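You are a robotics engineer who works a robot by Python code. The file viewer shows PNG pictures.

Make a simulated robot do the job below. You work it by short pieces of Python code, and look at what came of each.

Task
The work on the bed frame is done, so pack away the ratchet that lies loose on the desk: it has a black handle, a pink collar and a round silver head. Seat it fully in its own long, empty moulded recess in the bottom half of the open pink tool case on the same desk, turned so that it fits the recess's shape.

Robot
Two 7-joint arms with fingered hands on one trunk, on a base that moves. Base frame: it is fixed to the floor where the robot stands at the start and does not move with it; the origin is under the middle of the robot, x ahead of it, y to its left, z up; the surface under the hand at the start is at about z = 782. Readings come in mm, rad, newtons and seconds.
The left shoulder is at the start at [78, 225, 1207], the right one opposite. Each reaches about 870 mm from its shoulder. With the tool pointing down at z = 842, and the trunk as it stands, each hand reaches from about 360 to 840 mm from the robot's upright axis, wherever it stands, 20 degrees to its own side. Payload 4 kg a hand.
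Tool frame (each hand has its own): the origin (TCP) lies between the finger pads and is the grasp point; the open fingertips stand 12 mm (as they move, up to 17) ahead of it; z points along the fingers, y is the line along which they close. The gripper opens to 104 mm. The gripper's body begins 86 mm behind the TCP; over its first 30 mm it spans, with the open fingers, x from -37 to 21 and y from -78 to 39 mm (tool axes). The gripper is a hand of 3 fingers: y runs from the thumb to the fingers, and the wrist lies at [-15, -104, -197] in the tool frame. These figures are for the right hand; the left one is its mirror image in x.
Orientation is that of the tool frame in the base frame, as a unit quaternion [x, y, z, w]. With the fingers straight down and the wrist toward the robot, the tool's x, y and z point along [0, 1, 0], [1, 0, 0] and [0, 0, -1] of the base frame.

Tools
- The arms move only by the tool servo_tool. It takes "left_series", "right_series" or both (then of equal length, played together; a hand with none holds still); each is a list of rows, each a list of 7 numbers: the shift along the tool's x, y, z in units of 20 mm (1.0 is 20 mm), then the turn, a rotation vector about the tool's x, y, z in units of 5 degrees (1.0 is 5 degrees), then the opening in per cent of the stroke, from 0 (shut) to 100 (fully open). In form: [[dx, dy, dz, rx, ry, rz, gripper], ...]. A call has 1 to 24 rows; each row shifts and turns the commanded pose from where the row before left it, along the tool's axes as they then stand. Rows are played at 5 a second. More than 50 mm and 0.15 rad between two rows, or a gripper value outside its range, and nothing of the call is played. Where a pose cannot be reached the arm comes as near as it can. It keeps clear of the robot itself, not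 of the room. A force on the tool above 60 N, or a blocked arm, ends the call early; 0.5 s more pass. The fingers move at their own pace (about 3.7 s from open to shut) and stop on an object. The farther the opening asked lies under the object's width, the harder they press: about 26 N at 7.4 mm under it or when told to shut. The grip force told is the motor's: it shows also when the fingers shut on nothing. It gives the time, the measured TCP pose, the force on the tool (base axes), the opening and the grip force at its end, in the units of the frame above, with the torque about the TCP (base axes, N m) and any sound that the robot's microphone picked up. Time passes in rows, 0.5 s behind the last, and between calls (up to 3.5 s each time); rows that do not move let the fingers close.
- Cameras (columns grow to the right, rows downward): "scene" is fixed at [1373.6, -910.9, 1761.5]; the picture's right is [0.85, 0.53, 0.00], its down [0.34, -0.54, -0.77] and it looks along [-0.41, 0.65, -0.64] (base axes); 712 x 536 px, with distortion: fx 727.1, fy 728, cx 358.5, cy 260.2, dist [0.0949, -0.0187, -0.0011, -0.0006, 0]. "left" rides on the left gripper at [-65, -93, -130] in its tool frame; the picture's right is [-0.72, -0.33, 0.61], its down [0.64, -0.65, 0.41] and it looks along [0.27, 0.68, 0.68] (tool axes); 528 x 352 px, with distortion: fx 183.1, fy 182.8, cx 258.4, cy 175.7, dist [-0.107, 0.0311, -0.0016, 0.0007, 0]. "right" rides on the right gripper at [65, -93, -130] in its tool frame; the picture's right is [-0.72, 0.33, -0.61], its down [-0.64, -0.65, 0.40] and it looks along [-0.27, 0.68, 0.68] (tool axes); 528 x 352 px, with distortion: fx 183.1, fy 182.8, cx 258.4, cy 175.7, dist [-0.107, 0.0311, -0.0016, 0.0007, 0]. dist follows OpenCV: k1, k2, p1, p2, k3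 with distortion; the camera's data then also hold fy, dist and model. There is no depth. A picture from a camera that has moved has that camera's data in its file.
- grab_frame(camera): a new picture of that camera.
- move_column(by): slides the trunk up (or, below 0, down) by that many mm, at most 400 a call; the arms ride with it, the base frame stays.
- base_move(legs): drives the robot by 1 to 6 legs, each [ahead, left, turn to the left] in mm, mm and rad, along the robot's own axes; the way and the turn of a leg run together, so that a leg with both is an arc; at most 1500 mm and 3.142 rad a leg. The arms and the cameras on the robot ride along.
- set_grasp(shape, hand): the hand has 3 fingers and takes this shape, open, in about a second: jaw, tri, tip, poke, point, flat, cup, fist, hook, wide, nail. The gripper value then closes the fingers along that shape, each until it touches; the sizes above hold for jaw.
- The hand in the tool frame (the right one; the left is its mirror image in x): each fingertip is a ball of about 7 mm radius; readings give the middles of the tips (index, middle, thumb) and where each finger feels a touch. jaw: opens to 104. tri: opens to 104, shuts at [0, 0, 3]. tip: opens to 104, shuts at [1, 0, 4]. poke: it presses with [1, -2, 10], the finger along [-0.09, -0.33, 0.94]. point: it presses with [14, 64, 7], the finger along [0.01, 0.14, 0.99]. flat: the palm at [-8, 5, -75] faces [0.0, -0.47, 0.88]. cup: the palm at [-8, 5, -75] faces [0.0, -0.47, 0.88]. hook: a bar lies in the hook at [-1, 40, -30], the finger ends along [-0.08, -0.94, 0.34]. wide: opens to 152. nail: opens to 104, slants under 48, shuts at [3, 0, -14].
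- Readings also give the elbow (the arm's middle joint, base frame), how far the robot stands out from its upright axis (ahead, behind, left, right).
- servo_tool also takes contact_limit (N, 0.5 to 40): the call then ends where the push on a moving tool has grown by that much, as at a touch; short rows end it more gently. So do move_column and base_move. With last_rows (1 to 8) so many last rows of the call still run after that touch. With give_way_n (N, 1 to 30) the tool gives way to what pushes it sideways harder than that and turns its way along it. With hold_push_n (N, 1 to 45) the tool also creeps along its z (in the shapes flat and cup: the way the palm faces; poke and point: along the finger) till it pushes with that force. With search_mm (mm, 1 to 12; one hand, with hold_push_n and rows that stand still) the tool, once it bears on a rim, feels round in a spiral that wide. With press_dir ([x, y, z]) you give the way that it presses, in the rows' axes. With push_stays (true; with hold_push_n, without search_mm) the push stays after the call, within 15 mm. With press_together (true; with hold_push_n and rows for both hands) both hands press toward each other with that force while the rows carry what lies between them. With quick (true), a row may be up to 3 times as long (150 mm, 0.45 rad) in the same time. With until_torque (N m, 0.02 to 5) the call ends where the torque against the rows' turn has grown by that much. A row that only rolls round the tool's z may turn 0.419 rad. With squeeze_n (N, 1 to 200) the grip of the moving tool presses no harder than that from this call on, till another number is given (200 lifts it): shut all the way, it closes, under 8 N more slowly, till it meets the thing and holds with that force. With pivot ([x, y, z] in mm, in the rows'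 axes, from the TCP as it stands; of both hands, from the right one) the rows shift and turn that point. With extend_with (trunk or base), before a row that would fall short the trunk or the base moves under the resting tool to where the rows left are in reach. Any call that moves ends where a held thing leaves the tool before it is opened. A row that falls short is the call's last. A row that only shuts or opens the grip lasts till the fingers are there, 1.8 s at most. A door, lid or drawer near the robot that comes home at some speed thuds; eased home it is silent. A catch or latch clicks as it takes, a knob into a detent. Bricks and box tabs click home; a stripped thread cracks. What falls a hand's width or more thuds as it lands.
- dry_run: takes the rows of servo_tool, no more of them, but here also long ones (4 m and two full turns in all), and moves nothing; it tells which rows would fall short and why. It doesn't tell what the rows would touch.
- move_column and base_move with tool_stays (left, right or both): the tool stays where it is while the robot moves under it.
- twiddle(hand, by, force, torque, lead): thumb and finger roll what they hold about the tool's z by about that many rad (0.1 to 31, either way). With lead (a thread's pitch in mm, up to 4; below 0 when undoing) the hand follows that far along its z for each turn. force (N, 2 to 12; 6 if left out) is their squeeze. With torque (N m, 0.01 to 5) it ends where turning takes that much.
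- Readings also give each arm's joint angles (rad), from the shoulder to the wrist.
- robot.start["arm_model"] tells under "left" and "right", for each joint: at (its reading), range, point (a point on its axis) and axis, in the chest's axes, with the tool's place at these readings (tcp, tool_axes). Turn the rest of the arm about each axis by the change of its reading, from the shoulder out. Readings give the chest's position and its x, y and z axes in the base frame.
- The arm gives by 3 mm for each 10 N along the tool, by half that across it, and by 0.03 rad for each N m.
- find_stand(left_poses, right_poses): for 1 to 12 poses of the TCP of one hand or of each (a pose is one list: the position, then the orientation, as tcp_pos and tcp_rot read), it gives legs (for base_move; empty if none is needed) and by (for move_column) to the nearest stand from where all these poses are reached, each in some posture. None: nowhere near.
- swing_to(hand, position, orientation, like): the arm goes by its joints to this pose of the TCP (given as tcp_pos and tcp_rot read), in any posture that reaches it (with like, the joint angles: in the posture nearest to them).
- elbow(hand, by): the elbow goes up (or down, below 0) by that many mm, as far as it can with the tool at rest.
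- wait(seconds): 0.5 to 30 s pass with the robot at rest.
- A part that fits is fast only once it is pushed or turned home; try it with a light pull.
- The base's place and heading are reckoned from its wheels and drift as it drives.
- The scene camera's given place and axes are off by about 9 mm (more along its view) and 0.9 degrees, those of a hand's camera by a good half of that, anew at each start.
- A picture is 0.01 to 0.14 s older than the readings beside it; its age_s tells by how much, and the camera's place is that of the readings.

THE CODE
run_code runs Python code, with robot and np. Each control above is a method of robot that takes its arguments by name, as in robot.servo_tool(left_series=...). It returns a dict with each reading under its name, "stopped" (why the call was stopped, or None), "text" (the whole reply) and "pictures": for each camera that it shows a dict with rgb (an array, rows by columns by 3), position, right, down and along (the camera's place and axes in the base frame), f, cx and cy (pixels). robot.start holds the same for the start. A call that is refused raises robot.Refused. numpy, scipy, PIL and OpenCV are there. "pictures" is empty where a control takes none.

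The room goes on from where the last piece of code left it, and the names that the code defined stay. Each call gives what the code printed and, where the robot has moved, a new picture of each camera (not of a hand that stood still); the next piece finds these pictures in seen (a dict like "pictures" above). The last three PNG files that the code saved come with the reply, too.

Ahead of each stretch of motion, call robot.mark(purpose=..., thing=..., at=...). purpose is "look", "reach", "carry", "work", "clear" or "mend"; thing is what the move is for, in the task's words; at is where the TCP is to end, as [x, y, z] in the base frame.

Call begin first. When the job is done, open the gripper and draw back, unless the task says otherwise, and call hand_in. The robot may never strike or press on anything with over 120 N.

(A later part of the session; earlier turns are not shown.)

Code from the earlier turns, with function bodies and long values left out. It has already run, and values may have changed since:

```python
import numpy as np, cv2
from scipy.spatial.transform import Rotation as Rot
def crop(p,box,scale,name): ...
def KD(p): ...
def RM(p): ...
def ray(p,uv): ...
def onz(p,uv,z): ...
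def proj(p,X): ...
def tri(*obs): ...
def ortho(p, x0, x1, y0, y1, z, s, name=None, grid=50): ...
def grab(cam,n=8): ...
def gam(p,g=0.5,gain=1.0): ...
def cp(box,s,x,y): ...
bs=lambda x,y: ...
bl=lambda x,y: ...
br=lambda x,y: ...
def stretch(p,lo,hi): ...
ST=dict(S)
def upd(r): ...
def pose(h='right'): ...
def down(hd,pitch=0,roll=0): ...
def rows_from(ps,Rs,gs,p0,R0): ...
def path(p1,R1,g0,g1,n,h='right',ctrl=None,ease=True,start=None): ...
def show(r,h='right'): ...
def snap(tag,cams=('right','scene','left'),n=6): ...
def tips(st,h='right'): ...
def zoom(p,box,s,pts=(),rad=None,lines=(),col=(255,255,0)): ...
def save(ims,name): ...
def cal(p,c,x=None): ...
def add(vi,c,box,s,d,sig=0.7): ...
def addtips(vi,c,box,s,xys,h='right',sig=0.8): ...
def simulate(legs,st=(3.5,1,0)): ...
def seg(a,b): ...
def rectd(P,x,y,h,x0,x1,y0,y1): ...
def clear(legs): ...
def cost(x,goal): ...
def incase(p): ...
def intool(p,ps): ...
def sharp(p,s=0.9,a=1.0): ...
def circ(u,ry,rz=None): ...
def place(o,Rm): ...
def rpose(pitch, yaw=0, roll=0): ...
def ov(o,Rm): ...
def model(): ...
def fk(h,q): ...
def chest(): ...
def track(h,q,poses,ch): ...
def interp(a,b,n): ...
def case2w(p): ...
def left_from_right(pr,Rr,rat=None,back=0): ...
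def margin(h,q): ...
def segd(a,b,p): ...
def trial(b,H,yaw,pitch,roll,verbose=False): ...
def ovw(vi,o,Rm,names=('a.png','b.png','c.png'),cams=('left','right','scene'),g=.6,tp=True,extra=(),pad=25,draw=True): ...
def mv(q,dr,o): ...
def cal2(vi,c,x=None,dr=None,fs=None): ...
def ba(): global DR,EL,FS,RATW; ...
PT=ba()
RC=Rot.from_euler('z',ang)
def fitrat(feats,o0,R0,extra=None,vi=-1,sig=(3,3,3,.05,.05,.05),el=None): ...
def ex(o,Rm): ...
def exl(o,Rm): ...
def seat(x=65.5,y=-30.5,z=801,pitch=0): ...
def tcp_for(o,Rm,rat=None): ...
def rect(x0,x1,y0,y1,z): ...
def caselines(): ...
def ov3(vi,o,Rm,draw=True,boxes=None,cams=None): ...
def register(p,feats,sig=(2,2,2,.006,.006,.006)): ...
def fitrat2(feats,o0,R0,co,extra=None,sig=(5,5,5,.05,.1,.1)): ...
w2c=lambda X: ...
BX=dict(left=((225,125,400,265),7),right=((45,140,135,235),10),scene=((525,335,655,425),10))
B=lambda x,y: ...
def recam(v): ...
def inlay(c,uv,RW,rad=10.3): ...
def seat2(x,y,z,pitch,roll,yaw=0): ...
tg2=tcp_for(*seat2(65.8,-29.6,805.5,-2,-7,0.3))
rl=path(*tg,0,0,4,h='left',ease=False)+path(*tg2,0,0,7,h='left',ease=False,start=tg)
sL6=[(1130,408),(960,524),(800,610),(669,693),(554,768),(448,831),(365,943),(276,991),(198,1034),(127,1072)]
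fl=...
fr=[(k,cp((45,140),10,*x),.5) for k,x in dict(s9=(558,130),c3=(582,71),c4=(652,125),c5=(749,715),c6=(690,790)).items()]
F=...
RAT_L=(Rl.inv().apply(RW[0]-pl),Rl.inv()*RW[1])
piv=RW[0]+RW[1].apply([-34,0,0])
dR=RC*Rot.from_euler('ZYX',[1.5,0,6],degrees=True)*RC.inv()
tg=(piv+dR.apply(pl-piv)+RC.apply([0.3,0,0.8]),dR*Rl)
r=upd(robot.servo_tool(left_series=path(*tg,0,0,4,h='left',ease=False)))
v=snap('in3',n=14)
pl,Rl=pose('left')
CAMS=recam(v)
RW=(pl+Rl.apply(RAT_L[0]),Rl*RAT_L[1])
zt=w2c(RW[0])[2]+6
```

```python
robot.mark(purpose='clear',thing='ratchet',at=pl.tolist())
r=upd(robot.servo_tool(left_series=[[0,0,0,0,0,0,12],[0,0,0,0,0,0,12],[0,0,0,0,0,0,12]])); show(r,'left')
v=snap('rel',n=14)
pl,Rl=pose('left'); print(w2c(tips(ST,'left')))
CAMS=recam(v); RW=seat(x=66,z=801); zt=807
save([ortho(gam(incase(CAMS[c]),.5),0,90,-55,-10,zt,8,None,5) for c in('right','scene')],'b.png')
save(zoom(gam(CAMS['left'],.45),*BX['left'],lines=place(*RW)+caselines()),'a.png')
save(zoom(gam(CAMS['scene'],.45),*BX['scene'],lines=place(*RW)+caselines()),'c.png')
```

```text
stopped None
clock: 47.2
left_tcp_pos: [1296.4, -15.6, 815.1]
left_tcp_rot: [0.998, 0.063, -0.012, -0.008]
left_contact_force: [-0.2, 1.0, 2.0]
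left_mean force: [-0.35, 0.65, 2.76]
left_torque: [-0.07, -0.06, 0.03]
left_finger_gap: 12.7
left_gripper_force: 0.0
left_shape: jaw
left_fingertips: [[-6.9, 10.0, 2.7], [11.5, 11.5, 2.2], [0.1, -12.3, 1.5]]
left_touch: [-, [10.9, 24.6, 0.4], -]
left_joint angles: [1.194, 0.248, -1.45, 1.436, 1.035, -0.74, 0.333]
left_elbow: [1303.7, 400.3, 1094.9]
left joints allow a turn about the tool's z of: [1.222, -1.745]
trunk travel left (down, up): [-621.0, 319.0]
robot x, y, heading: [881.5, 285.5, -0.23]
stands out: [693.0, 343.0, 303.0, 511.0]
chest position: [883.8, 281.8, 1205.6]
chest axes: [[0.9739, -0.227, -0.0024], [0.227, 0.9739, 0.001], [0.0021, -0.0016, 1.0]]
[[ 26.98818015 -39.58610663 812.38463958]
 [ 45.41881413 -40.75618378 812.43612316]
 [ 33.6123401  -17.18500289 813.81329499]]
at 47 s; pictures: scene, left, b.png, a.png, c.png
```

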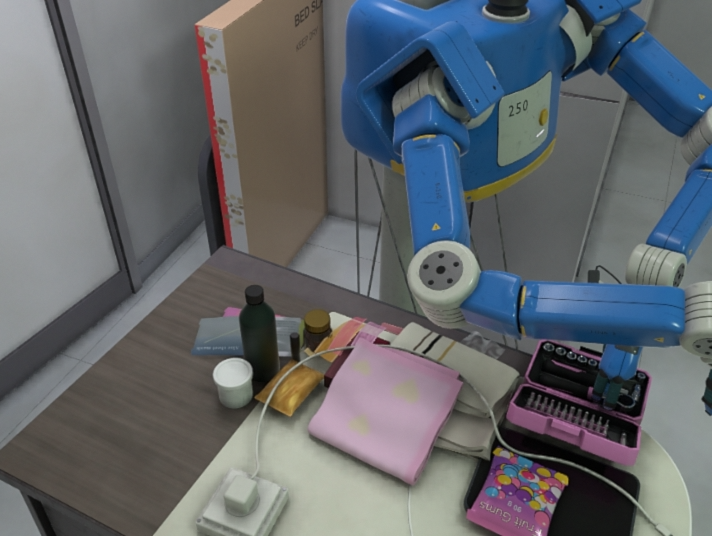

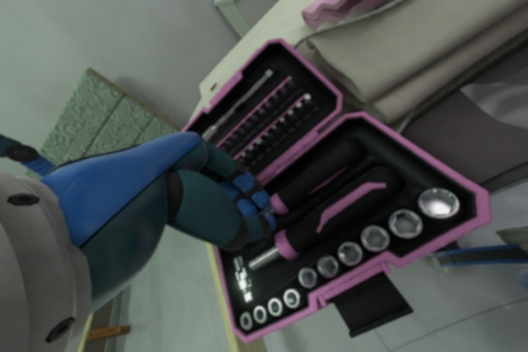

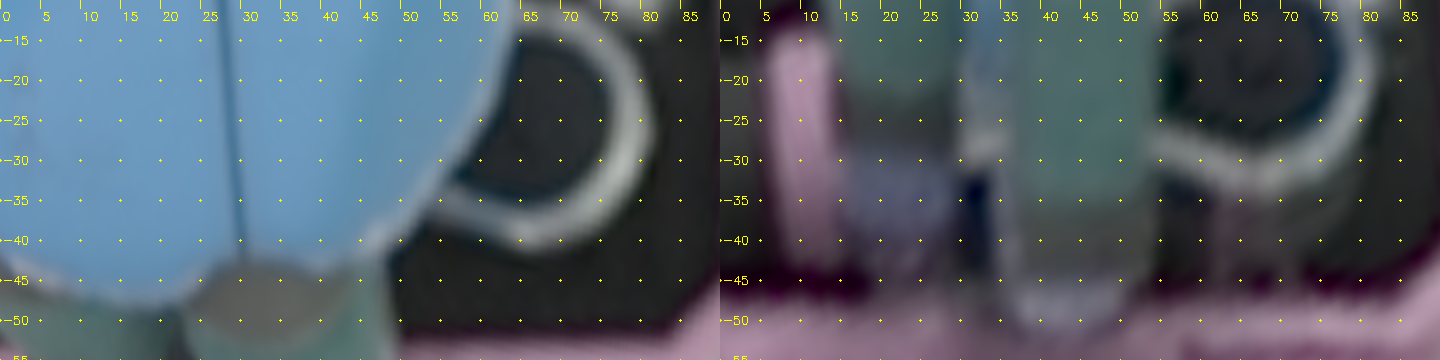

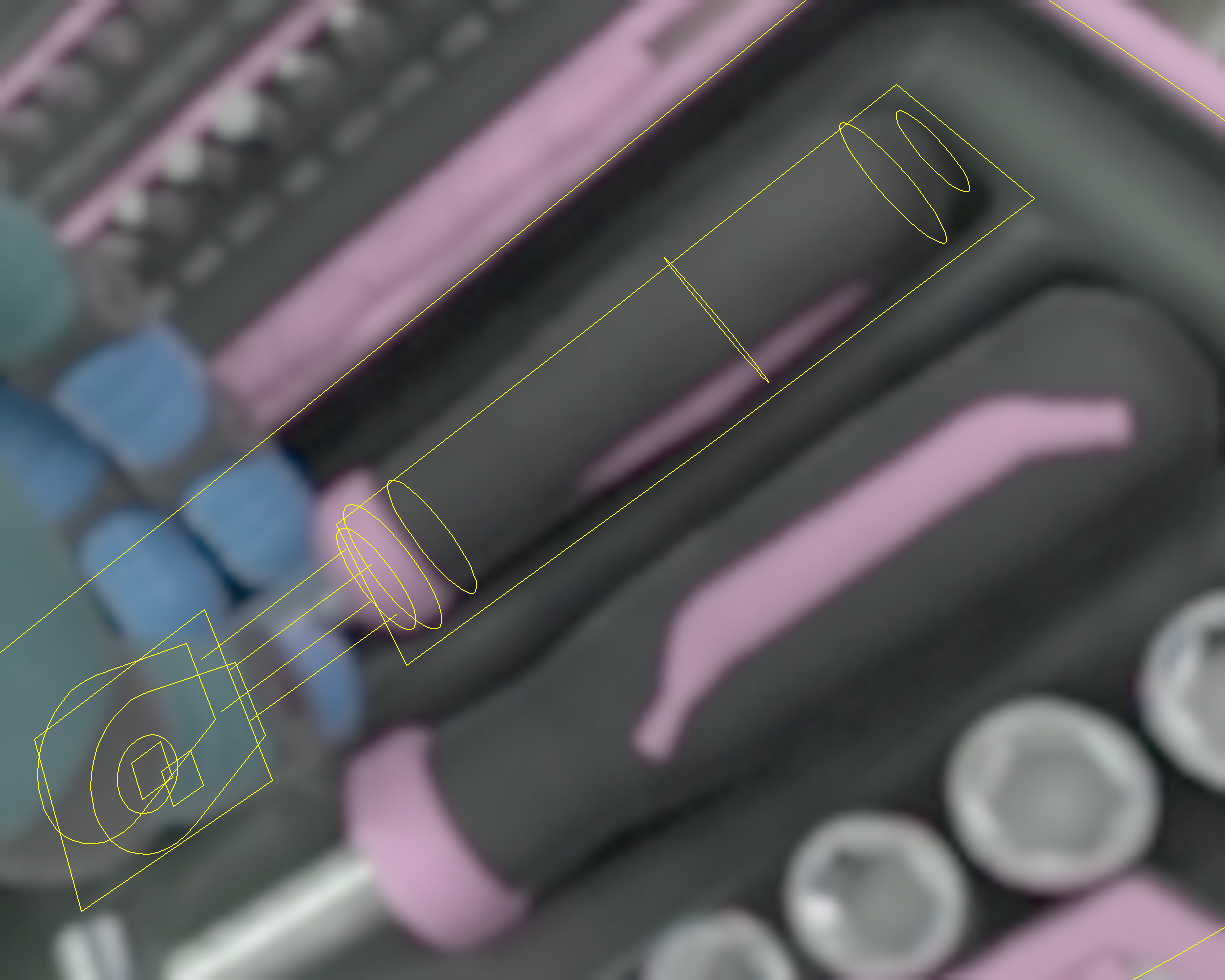

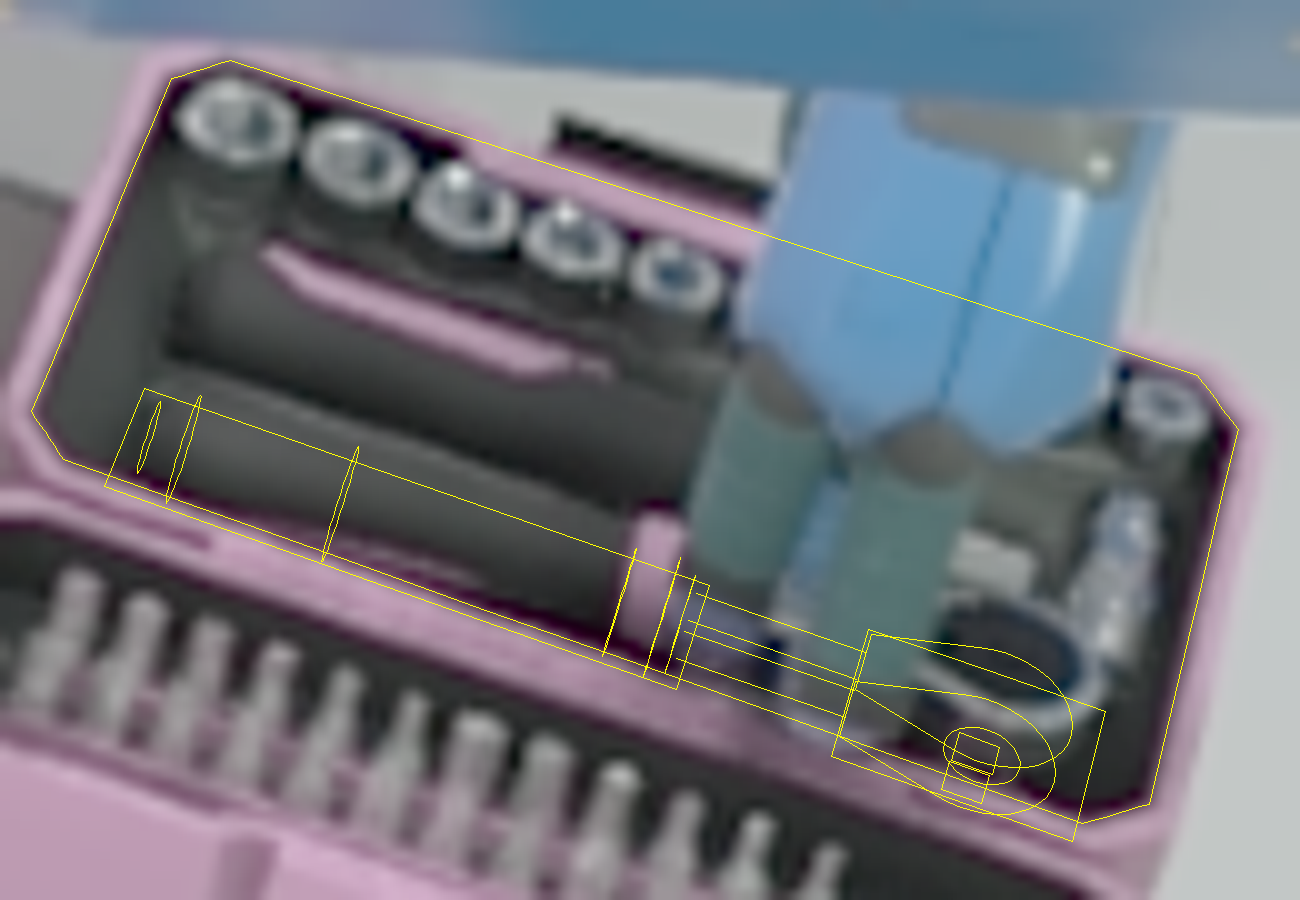

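```python
v['left']=grab('left',30); v['scene']=grab('scene',30); CAMS=recam(v)
save(zoom(gam(v['left'],.45),(215,100,500,352),5),'a.png')
save(zoom(stretch(v['left'],5,55),(250,120,400,240),9),'b.png')
save(zoom(stretch(v['scene'],5,50),(525,355,655,425),10),'c.png')
```

```text
at 47 s; pictures: a.png, b.png, c.png
```

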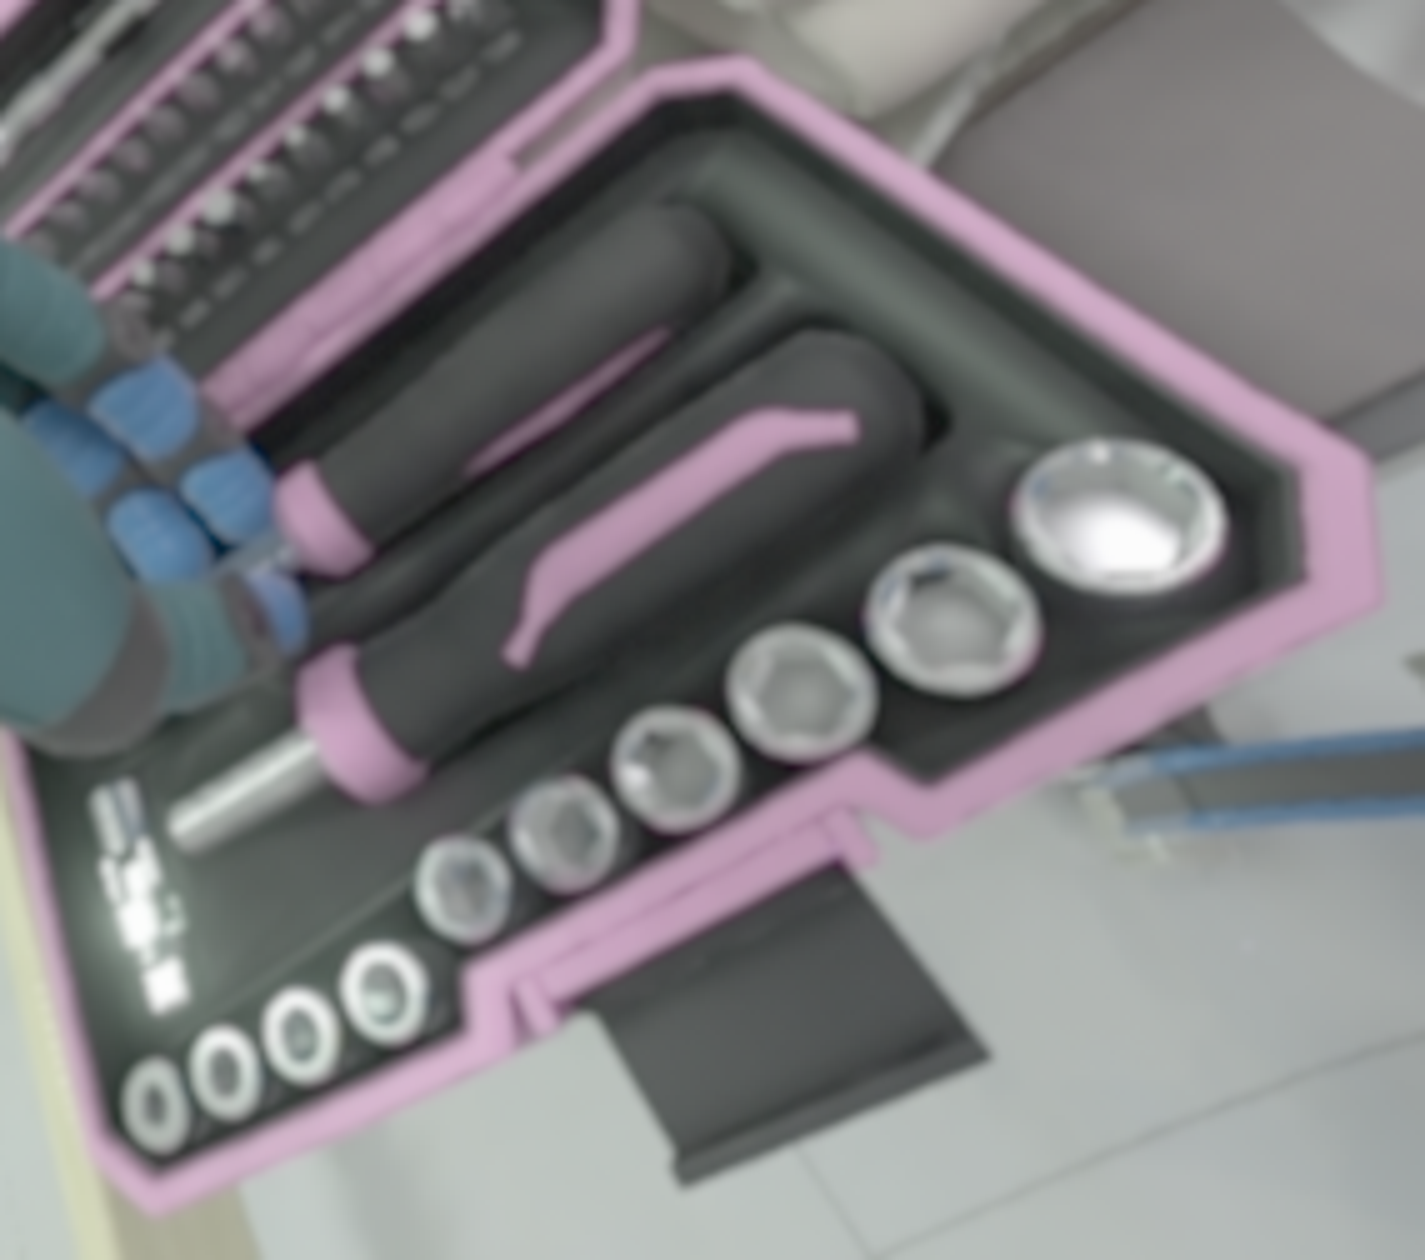

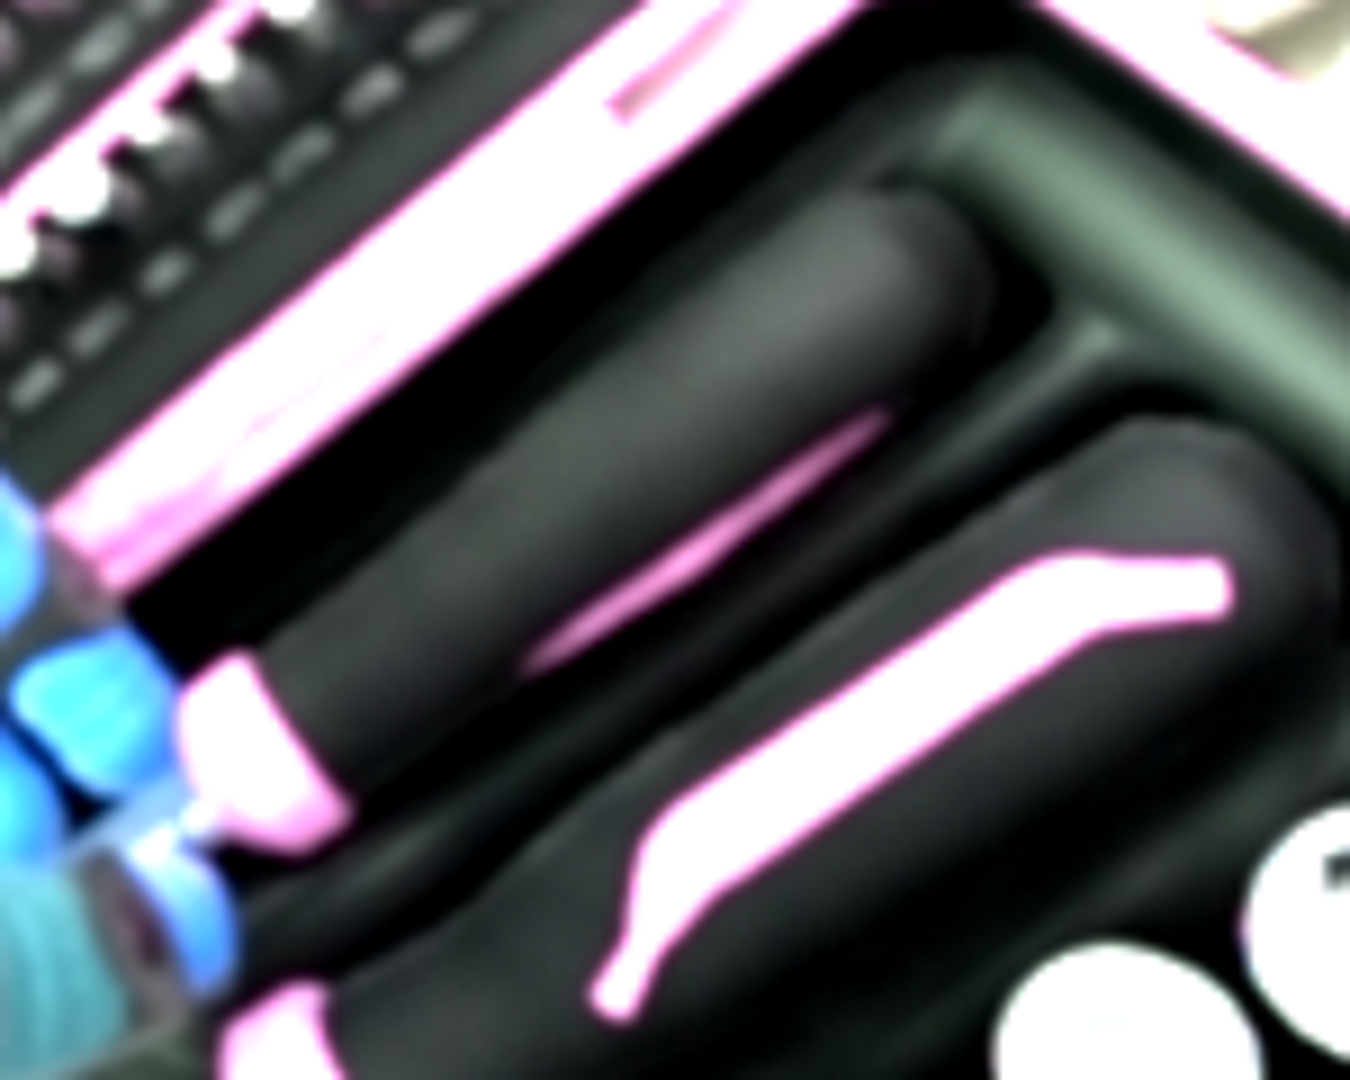

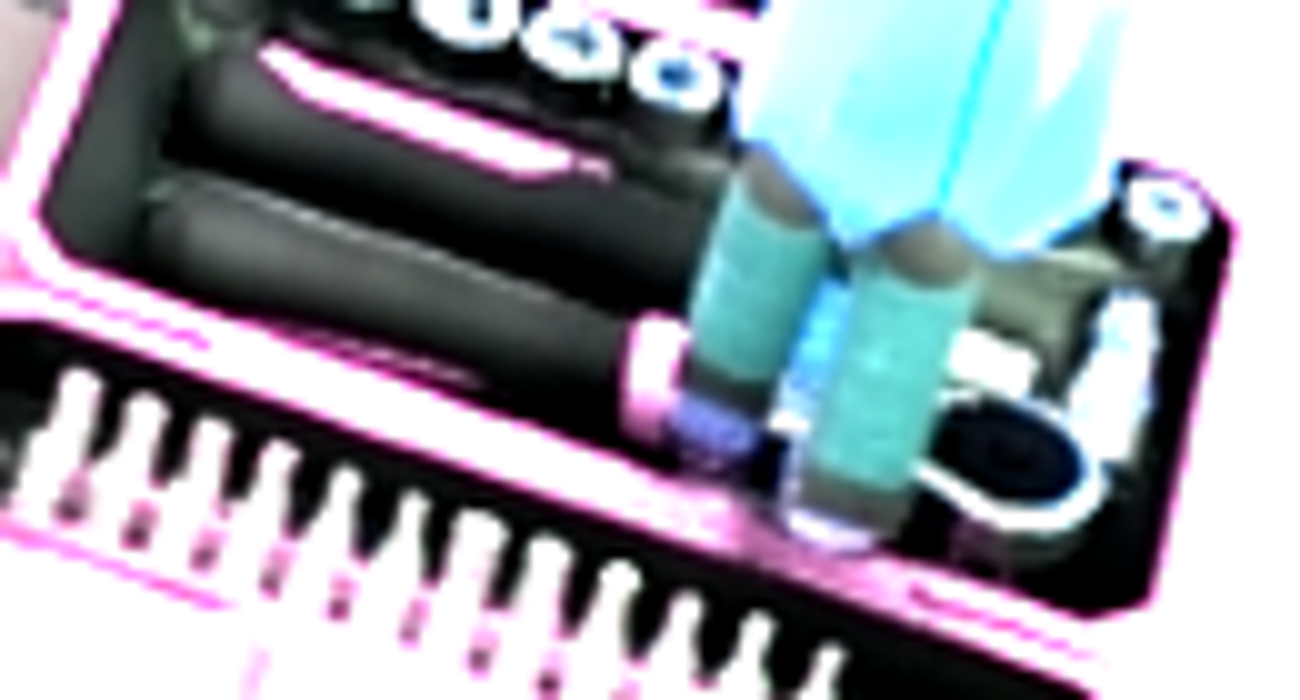

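```python
B2=lambda x,y:cp((215,100),5,x,y)
sL7=[(1120,515),(953,619),(802,692),(676,768),(564,833),(463,887),(383,992),(300,1035),(224,1072),(155,1105)]
fl=[(f's{i}',B2(*x),1.0) for i,x in enumerate(sL7)]+[(k,B2(*x),.5) for k,x in dict(c8=(733,92),c7=(660,100),c1=(1295,466),c2=(1308,578),c3=(156,1177),c4=(106,1134)).items()]
CAMS['left']=register(cal2(-1,'left'),fl)
print([(k,(proj(CAMS['left'],PT[k])[0]-uv).round(1)) for k,uv,_ in fl])
F=[([-54,0,0],'left',B2(321,519),.8),([-138,0,0],'left',cp((250,120),9,958,232),.8),([-106,0,0,0],'left',cp((250,120),9,655,478),.8),([0,0,-6],'right',proj(CAMS['right'],case2w([66.3,-25,807]))[0],.5),([0,0,-6],'scene',cp((525,355),10,1010,456),.5),([-54.5,0,0],'scene',cp((525,355),10,652,382),.6),([-106,0,0,0],'scene',cp((525,355),10,340,297),.8)]
RW=fitrat2(F,*seat2(65.5,-29,809,-3,-3),CAMS,sig=(3,3,3,.05,.05,.05))
for m in([0,0,0],[0,0,13.5],[-22,0,0],[-54,0,0],[-106,0,0],[-139,0,0]): print(m,w2c(RW[0]+RW[1].apply(m)).round(1))
zt=w2c(RW[0])[2]+6
save([ortho(gam(incase(CAMS[c]),.5),0,90,-55,-5,zt,8,None,5) for c in('right','scene')],'b.png')
save(zoom(gam(CAMS['left'],.45),*BX['left'],lines=place(*RW)+caselines()),'a.png')
```

```text
reg [ 3.8 -0.1  0.8] [ 0.44 -0.44 -0.2 ] rms 1.1
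[('s0', array([ 1. , -0.1])), ('s1', array([ 1.6, -0.2])), ('s2', array([1.2, 0.2])), ('s3', array([-0.4, -1. ])), ('s4', array([-0.4, -0.7])), ('s5', array([-0.1,  0.1])), ('s6', array([ 0.6, -0.7])), ('s7', array([ 0.3, -0.1])), ('s8', array([0.3, 0. ])), ('s9', array([-0. , -0.1])), ('c8', array([ 0.2, -0.9])), ('c7', array([ 1.1, -0.9])), ('c1', array([-1.5,  0.3])), ('c2', array([-0.1,  0.6])), ('c3', array([0.2, 1.4])), ('c4', array([-0.1, -0.4]))]
fit [ 0.5 -0.8 -1.1] [-0.5 -0.2 -1.2] [ 0.   0.9 -1.   1.4 -1.1 -1.4  0.2 -0.9  0.5  0.7 -0.1  1.2]
[0, 0, 0] [ 66.  -28.2 810.1]
[0, 0, 13.5] [ 66.6 -29.  796.6]
[-22, 0, 0] [ 44.  -28.6 809. ]
[-54, 0, 0] [ 12.1 -29.3 807.5]
[-106, 0, 0] [-39.9 -30.3 804.9]
[-139, 0, 0] [-72.8 -31.  803.3]
at 47 s; pictures: b.png, a.png
```

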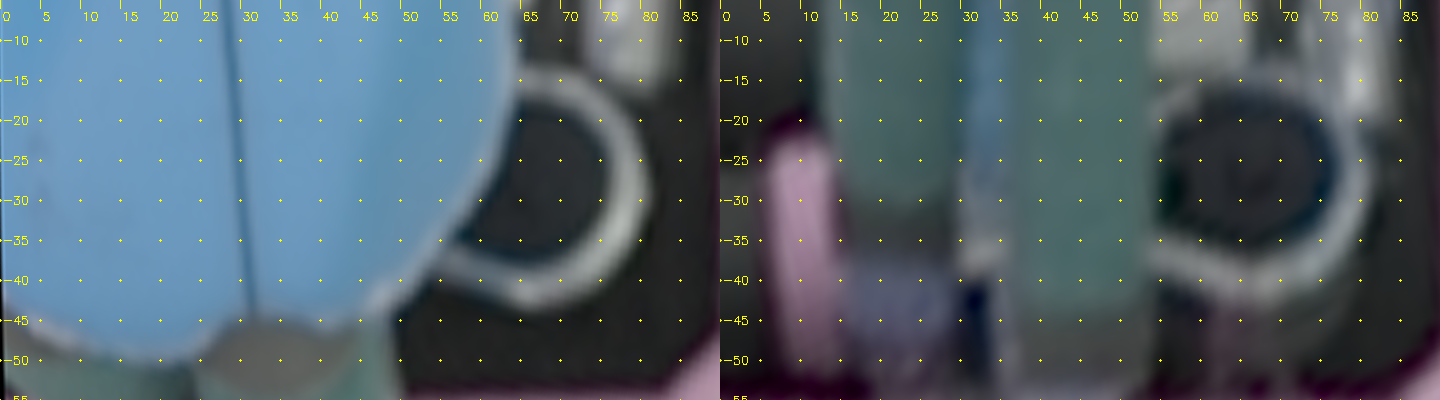

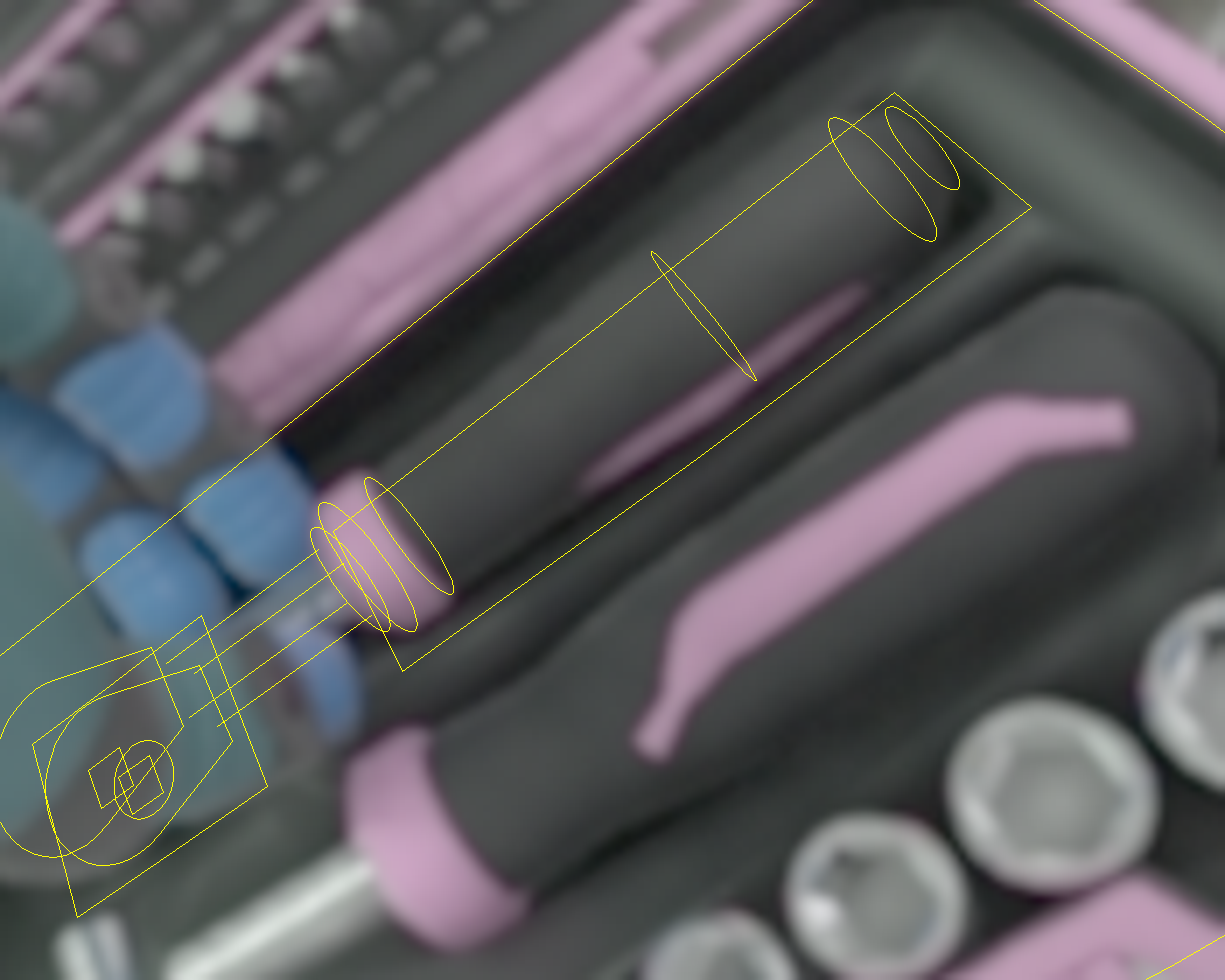

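```python
pl,Rl=pose('left'); piv=case2w([45,-54,812.4]); dR=RC*Rot.from_euler('x',-4.5,degrees=True)*RC.inv()
tg=(piv+dR.apply(pl-piv)+[0,0,0.2],dR*Rl); print(w2c(tg[0]))
robot.mark(purpose='mend',thing='ratchet',at=(tg[0]+RC.apply([0,-2.2,2])).tolist())
rl=path(*tg,12,12,2,h='left',ease=False)+[[0]*7]*3
r=upd(robot.servo_tool(left_series=rl,squeeze_n=8)); show(r,'left')
def look(tag,zt=None):
    global v,pl,Rl,CAMS
    v=snap(tag,n=14); pl,Rl=pose('left'); print('tcp',w2c(pl).round(1),'tips',w2c(tips(ST,'left')).round(1))
    CAMS=recam(v); CAMS['left']=cal(cal2(-1,'left'),None,np.r_[3.8,0,1,np.radians([.35,-.5,0])])
    save([ortho(gam(incase(CAMS[c]),.5),0,90,-55,-5,zt,8,None,5) for c in('right','scene')],'b.png')
    save(zoom(gam(CAMS['left'],.45),*BX['left'],lines=place(*RW)+caselines()),'a.png')
look('repinch',816)
```

```text
[ 33.7682893  -29.37221979 813.3701006 ]
stopped None
clock: 49.1
left_tcp_pos: [1295.9, -17.8, 815.0]
left_tcp_rot: [0.998, 0.062, -0.012, 0.032]
left_contact_force: [0.5, 0.5, 3.4]
left_mean force: [-0.27, 0.68, 2.96]
left_torque: [-0.04, -0.02, -0.01]
left_finger_gap: 8.3
left_gripper_force: 8.2
left_shape: jaw
left_fingertips: [[-5.7, 9.4, 3.4], [10.9, 10.3, 3.5], [0.2, -9.7, 2.3]]
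left_touch: [[-5.3, 4.4, 5.8], [12.5, 14.6, 3.3], [-0.3, -4.5, 3.9]]
left_joint angles: [1.147, 0.279, -1.44, 1.475, 0.962, -0.67, 0.354]
left_elbow: [1303.0, 413.3, 1086.2]
left joints allow a turn about the tool's z of: [0.175, -1.745]
trunk travel left (down, up): [-621.0, 319.0]
robot x, y, heading: [881.5, 285.5, -0.23]
stands out: [693.0, 343.0, 302.0, 511.0]
chest position: [883.8, 281.8, 1205.6]
chest axes: [[0.9739, -0.227, -0.0024], [0.227, 0.9739, 0.001], [0.0021, -0.0016, 1.0]]
tcp [ 33.  -31.6 815. ] tips [[ 27.4 -41.3 812.4]
 [ 44.  -42.  811.8]
 [ 33.  -22.1 812.1]]
at 49 s; pictures: scene, left, b.png, a.png
```

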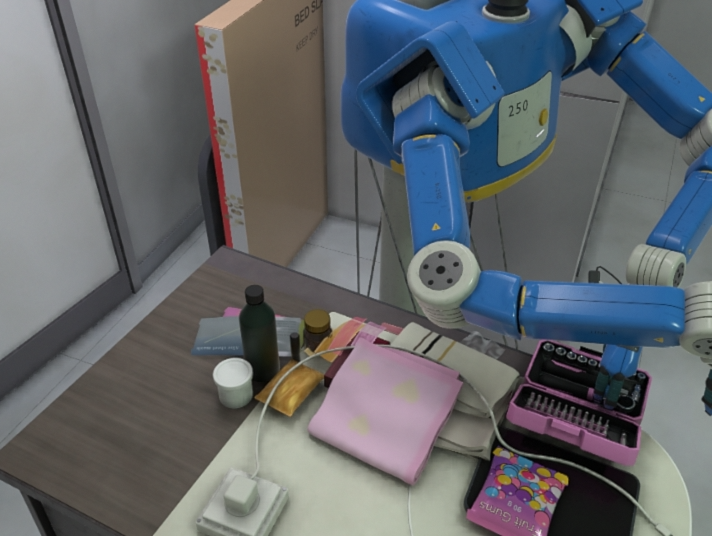

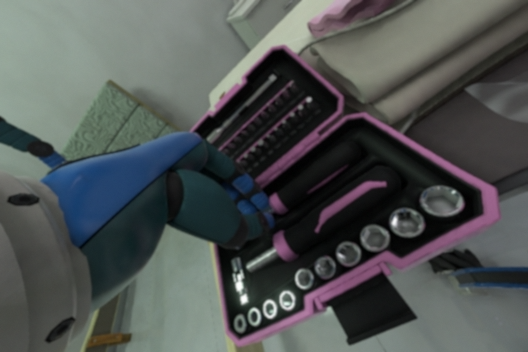

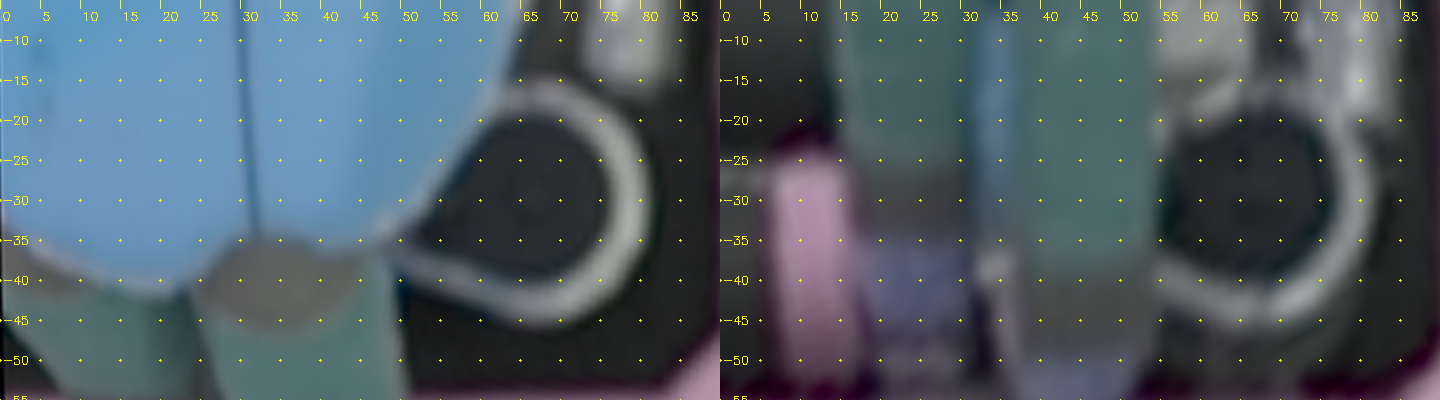

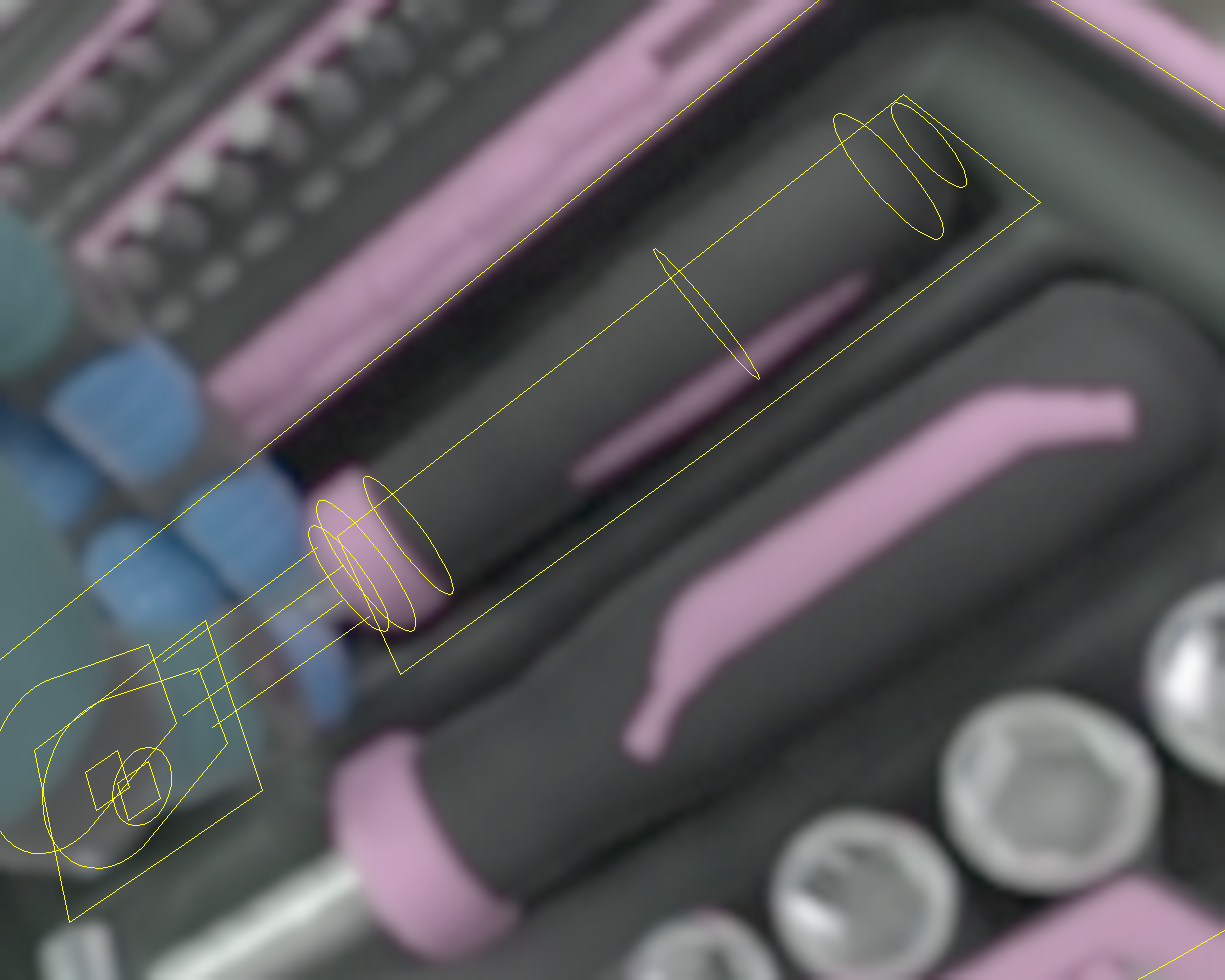

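```python
piv=case2w([33,-30.5,809]); dR=RC*Rot.from_euler('x',-3,degrees=True)*RC.inv()
tg=(piv+dR.apply(pl-piv)+RC.apply([0,-1.5,2.8]),dR*Rl)
r=upd(robot.servo_tool(left_series=path(*tg,0,0,3,h='left',ease=False))); show(r,'left')
look('shift',818)
```

```text
stopped None
clock: 50.2
left_tcp_pos: [1297.8, -18.0, 814.6]
left_tcp_rot: [0.996, 0.062, -0.012, 0.057]
left_contact_force: [-0.8, 0.8, 1.7]
left_torque: [0.01, 0.05, -0.01]
left_finger_gap: 6.8
left_gripper_force: 4.3
left_shape: jaw
left_fingertips: [[-6.3, 6.2, 2.7], [11.2, 8.7, 2.4], [-1.4, -5.3, 1.1]]
left_touch: [-, [15.5, 4.9, 1.9], [-2.4, -0.9, 5.1]]
left_joint angles: [1.117, 0.297, -1.429, 1.494, 0.92, -0.628, 0.361]
left_elbow: [1302.6, 425.8, 1076.1]
left joints allow a turn about the tool's z of: [0.175, -1.745]
trunk travel left (down, up): [-621.0, 319.0]
robot x, y, heading: [881.5, 285.5, -0.23]
stands out: [693.0, 343.0, 304.0, 512.0]
chest position: [883.8, 281.5, 1205.6]
chest axes: [[0.9739, -0.227, -0.0025], [0.227, 0.9739, 0.0013], [0.0021, -0.0018, 1.0]]
tcp [ 34.9 -32.  814.6] tips [[ 28.6 -38.6 812.8]
 [ 46.2 -40.8 812.8]
 [ 33.4 -26.9 813. ]]
at 50 s; pictures: scene, b.png, a.png
```

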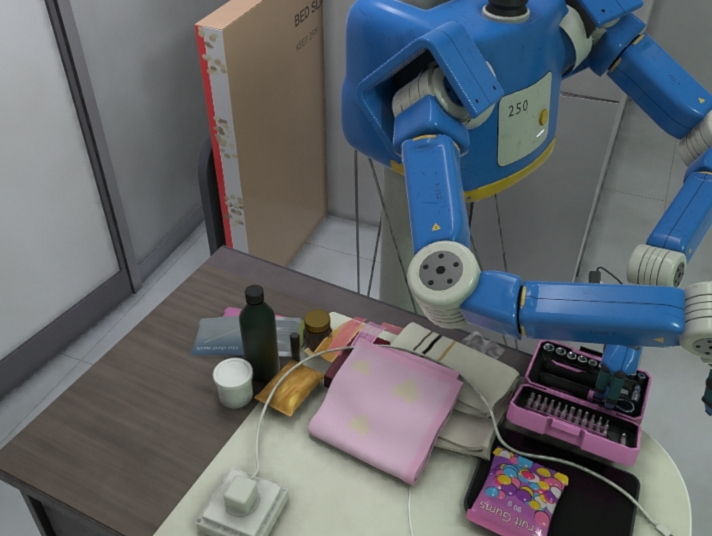

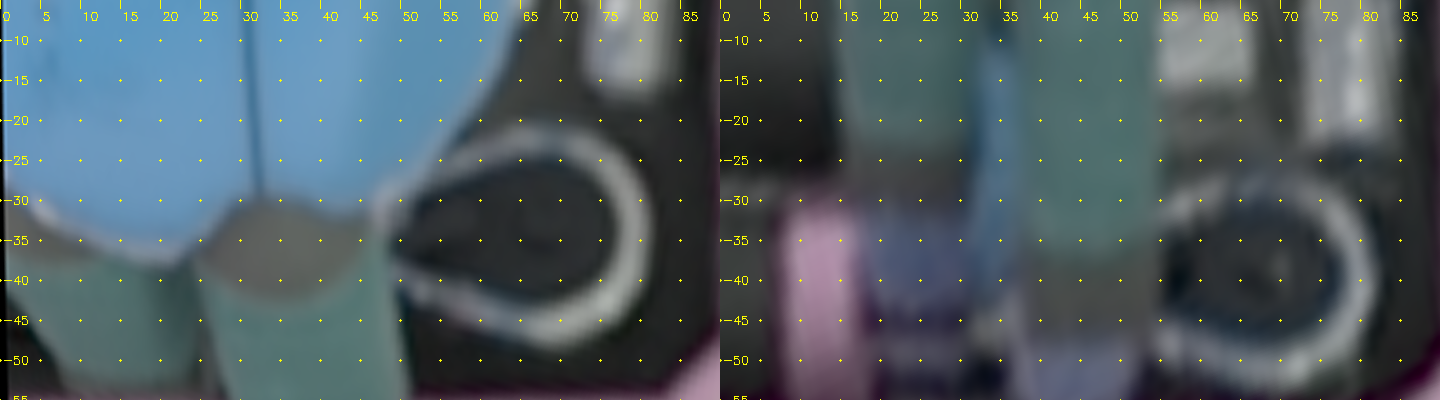

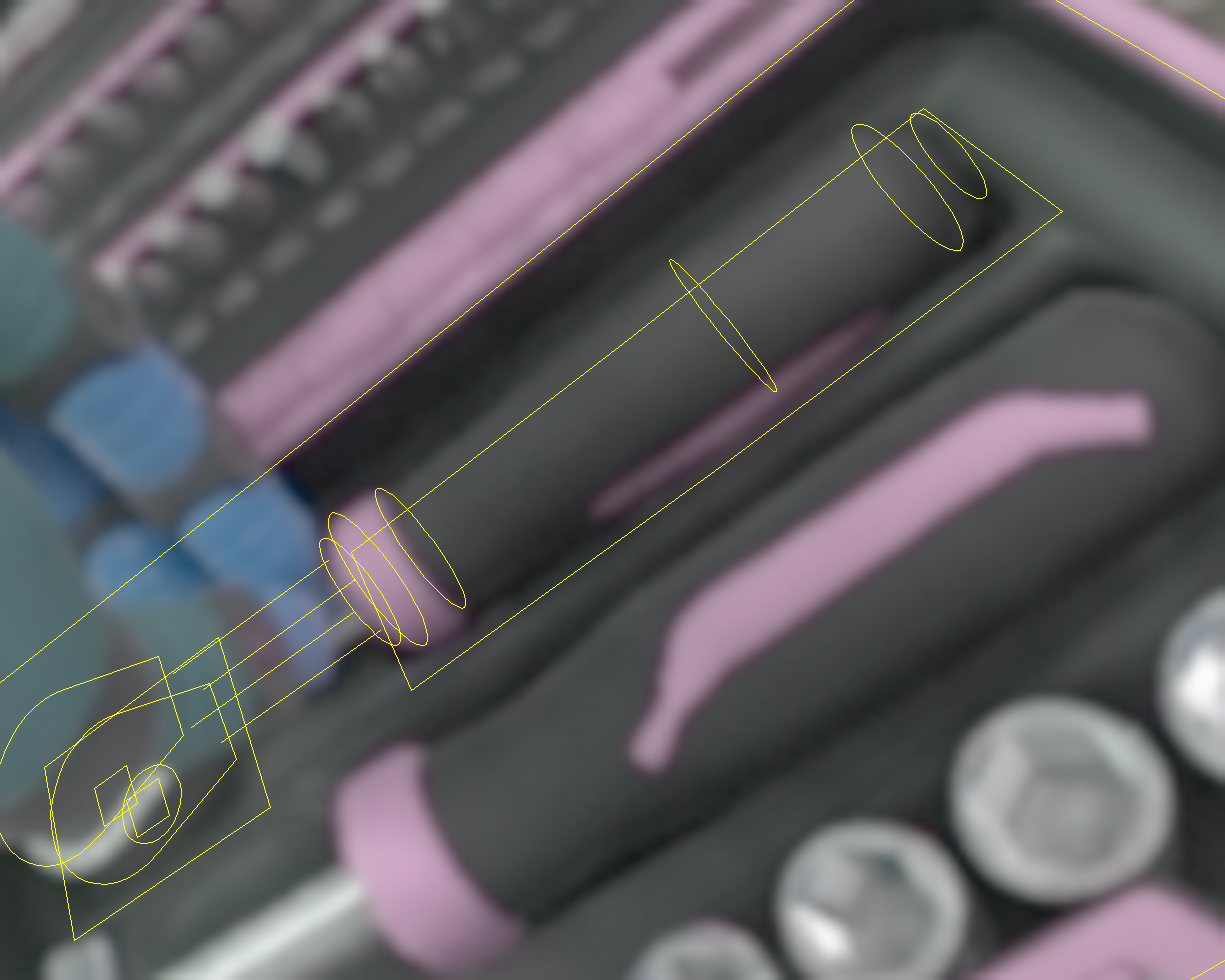

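```python
tg=(pl+[0,0,16],Rl)
robot.mark(purpose='clear',thing='ratchet',at=tg[0].tolist())
r=upd(robot.servo_tool(left_series=[[0,0,0,0,0,0,10]]+path(*tg,10,10,3,h='left'))); show(r,'left')
RW=seat(x=66.5,z=802.5)
look('off',808.5)
save(zoom(gam(CAMS['scene'],.45),*BX['scene'],lines=place(*RW)+caselines()),'c.png')
```

```text
stopped None
clock: 52.5
left_tcp_pos: [1297.2, -17.4, 830.4]
left_tcp_rot: [0.996, 0.062, -0.012, 0.057]
left_contact_force: [-0.6, -0.7, 0.6]
left_torque: [0.01, 0.01, -0.02]
left_finger_gap: 9.9
left_gripper_force: 0.0
left_shape: jaw
left_fingertips: [[-6.6, 12.0, 4.2], [11.2, 12.3, 4.0], [-0.3, -12.9, 2.9]]
left_joint angles: [1.136, 0.312, -1.412, 1.525, 0.932, -0.653, 0.37]
left_elbow: [1305.6, 429.8, 1084.5]
left joints allow a turn about the tool's z of: [0.175, -1.745]
trunk travel left (down, up): [-621.0, 319.0]
robot x, y, heading: [881.5, 285.5, -0.23]
stands out: [693.0, 343.0, 305.0, 512.0]
chest position: [884.3, 281.2, 1205.6]
chest axes: [[0.9739, -0.227, -0.003], [0.227, 0.9739, 0.0015], [0.0026, -0.0021, 1.0]]
tcp [ 34.4 -31.4 830.4] tips [[ 27.9 -43.9 827.8]
 [ 45.7 -43.9 827.5]
 [ 33.8 -18.9 826.1]]
at 53 s; pictures: scene, left, b.png, a.png, c.png
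```

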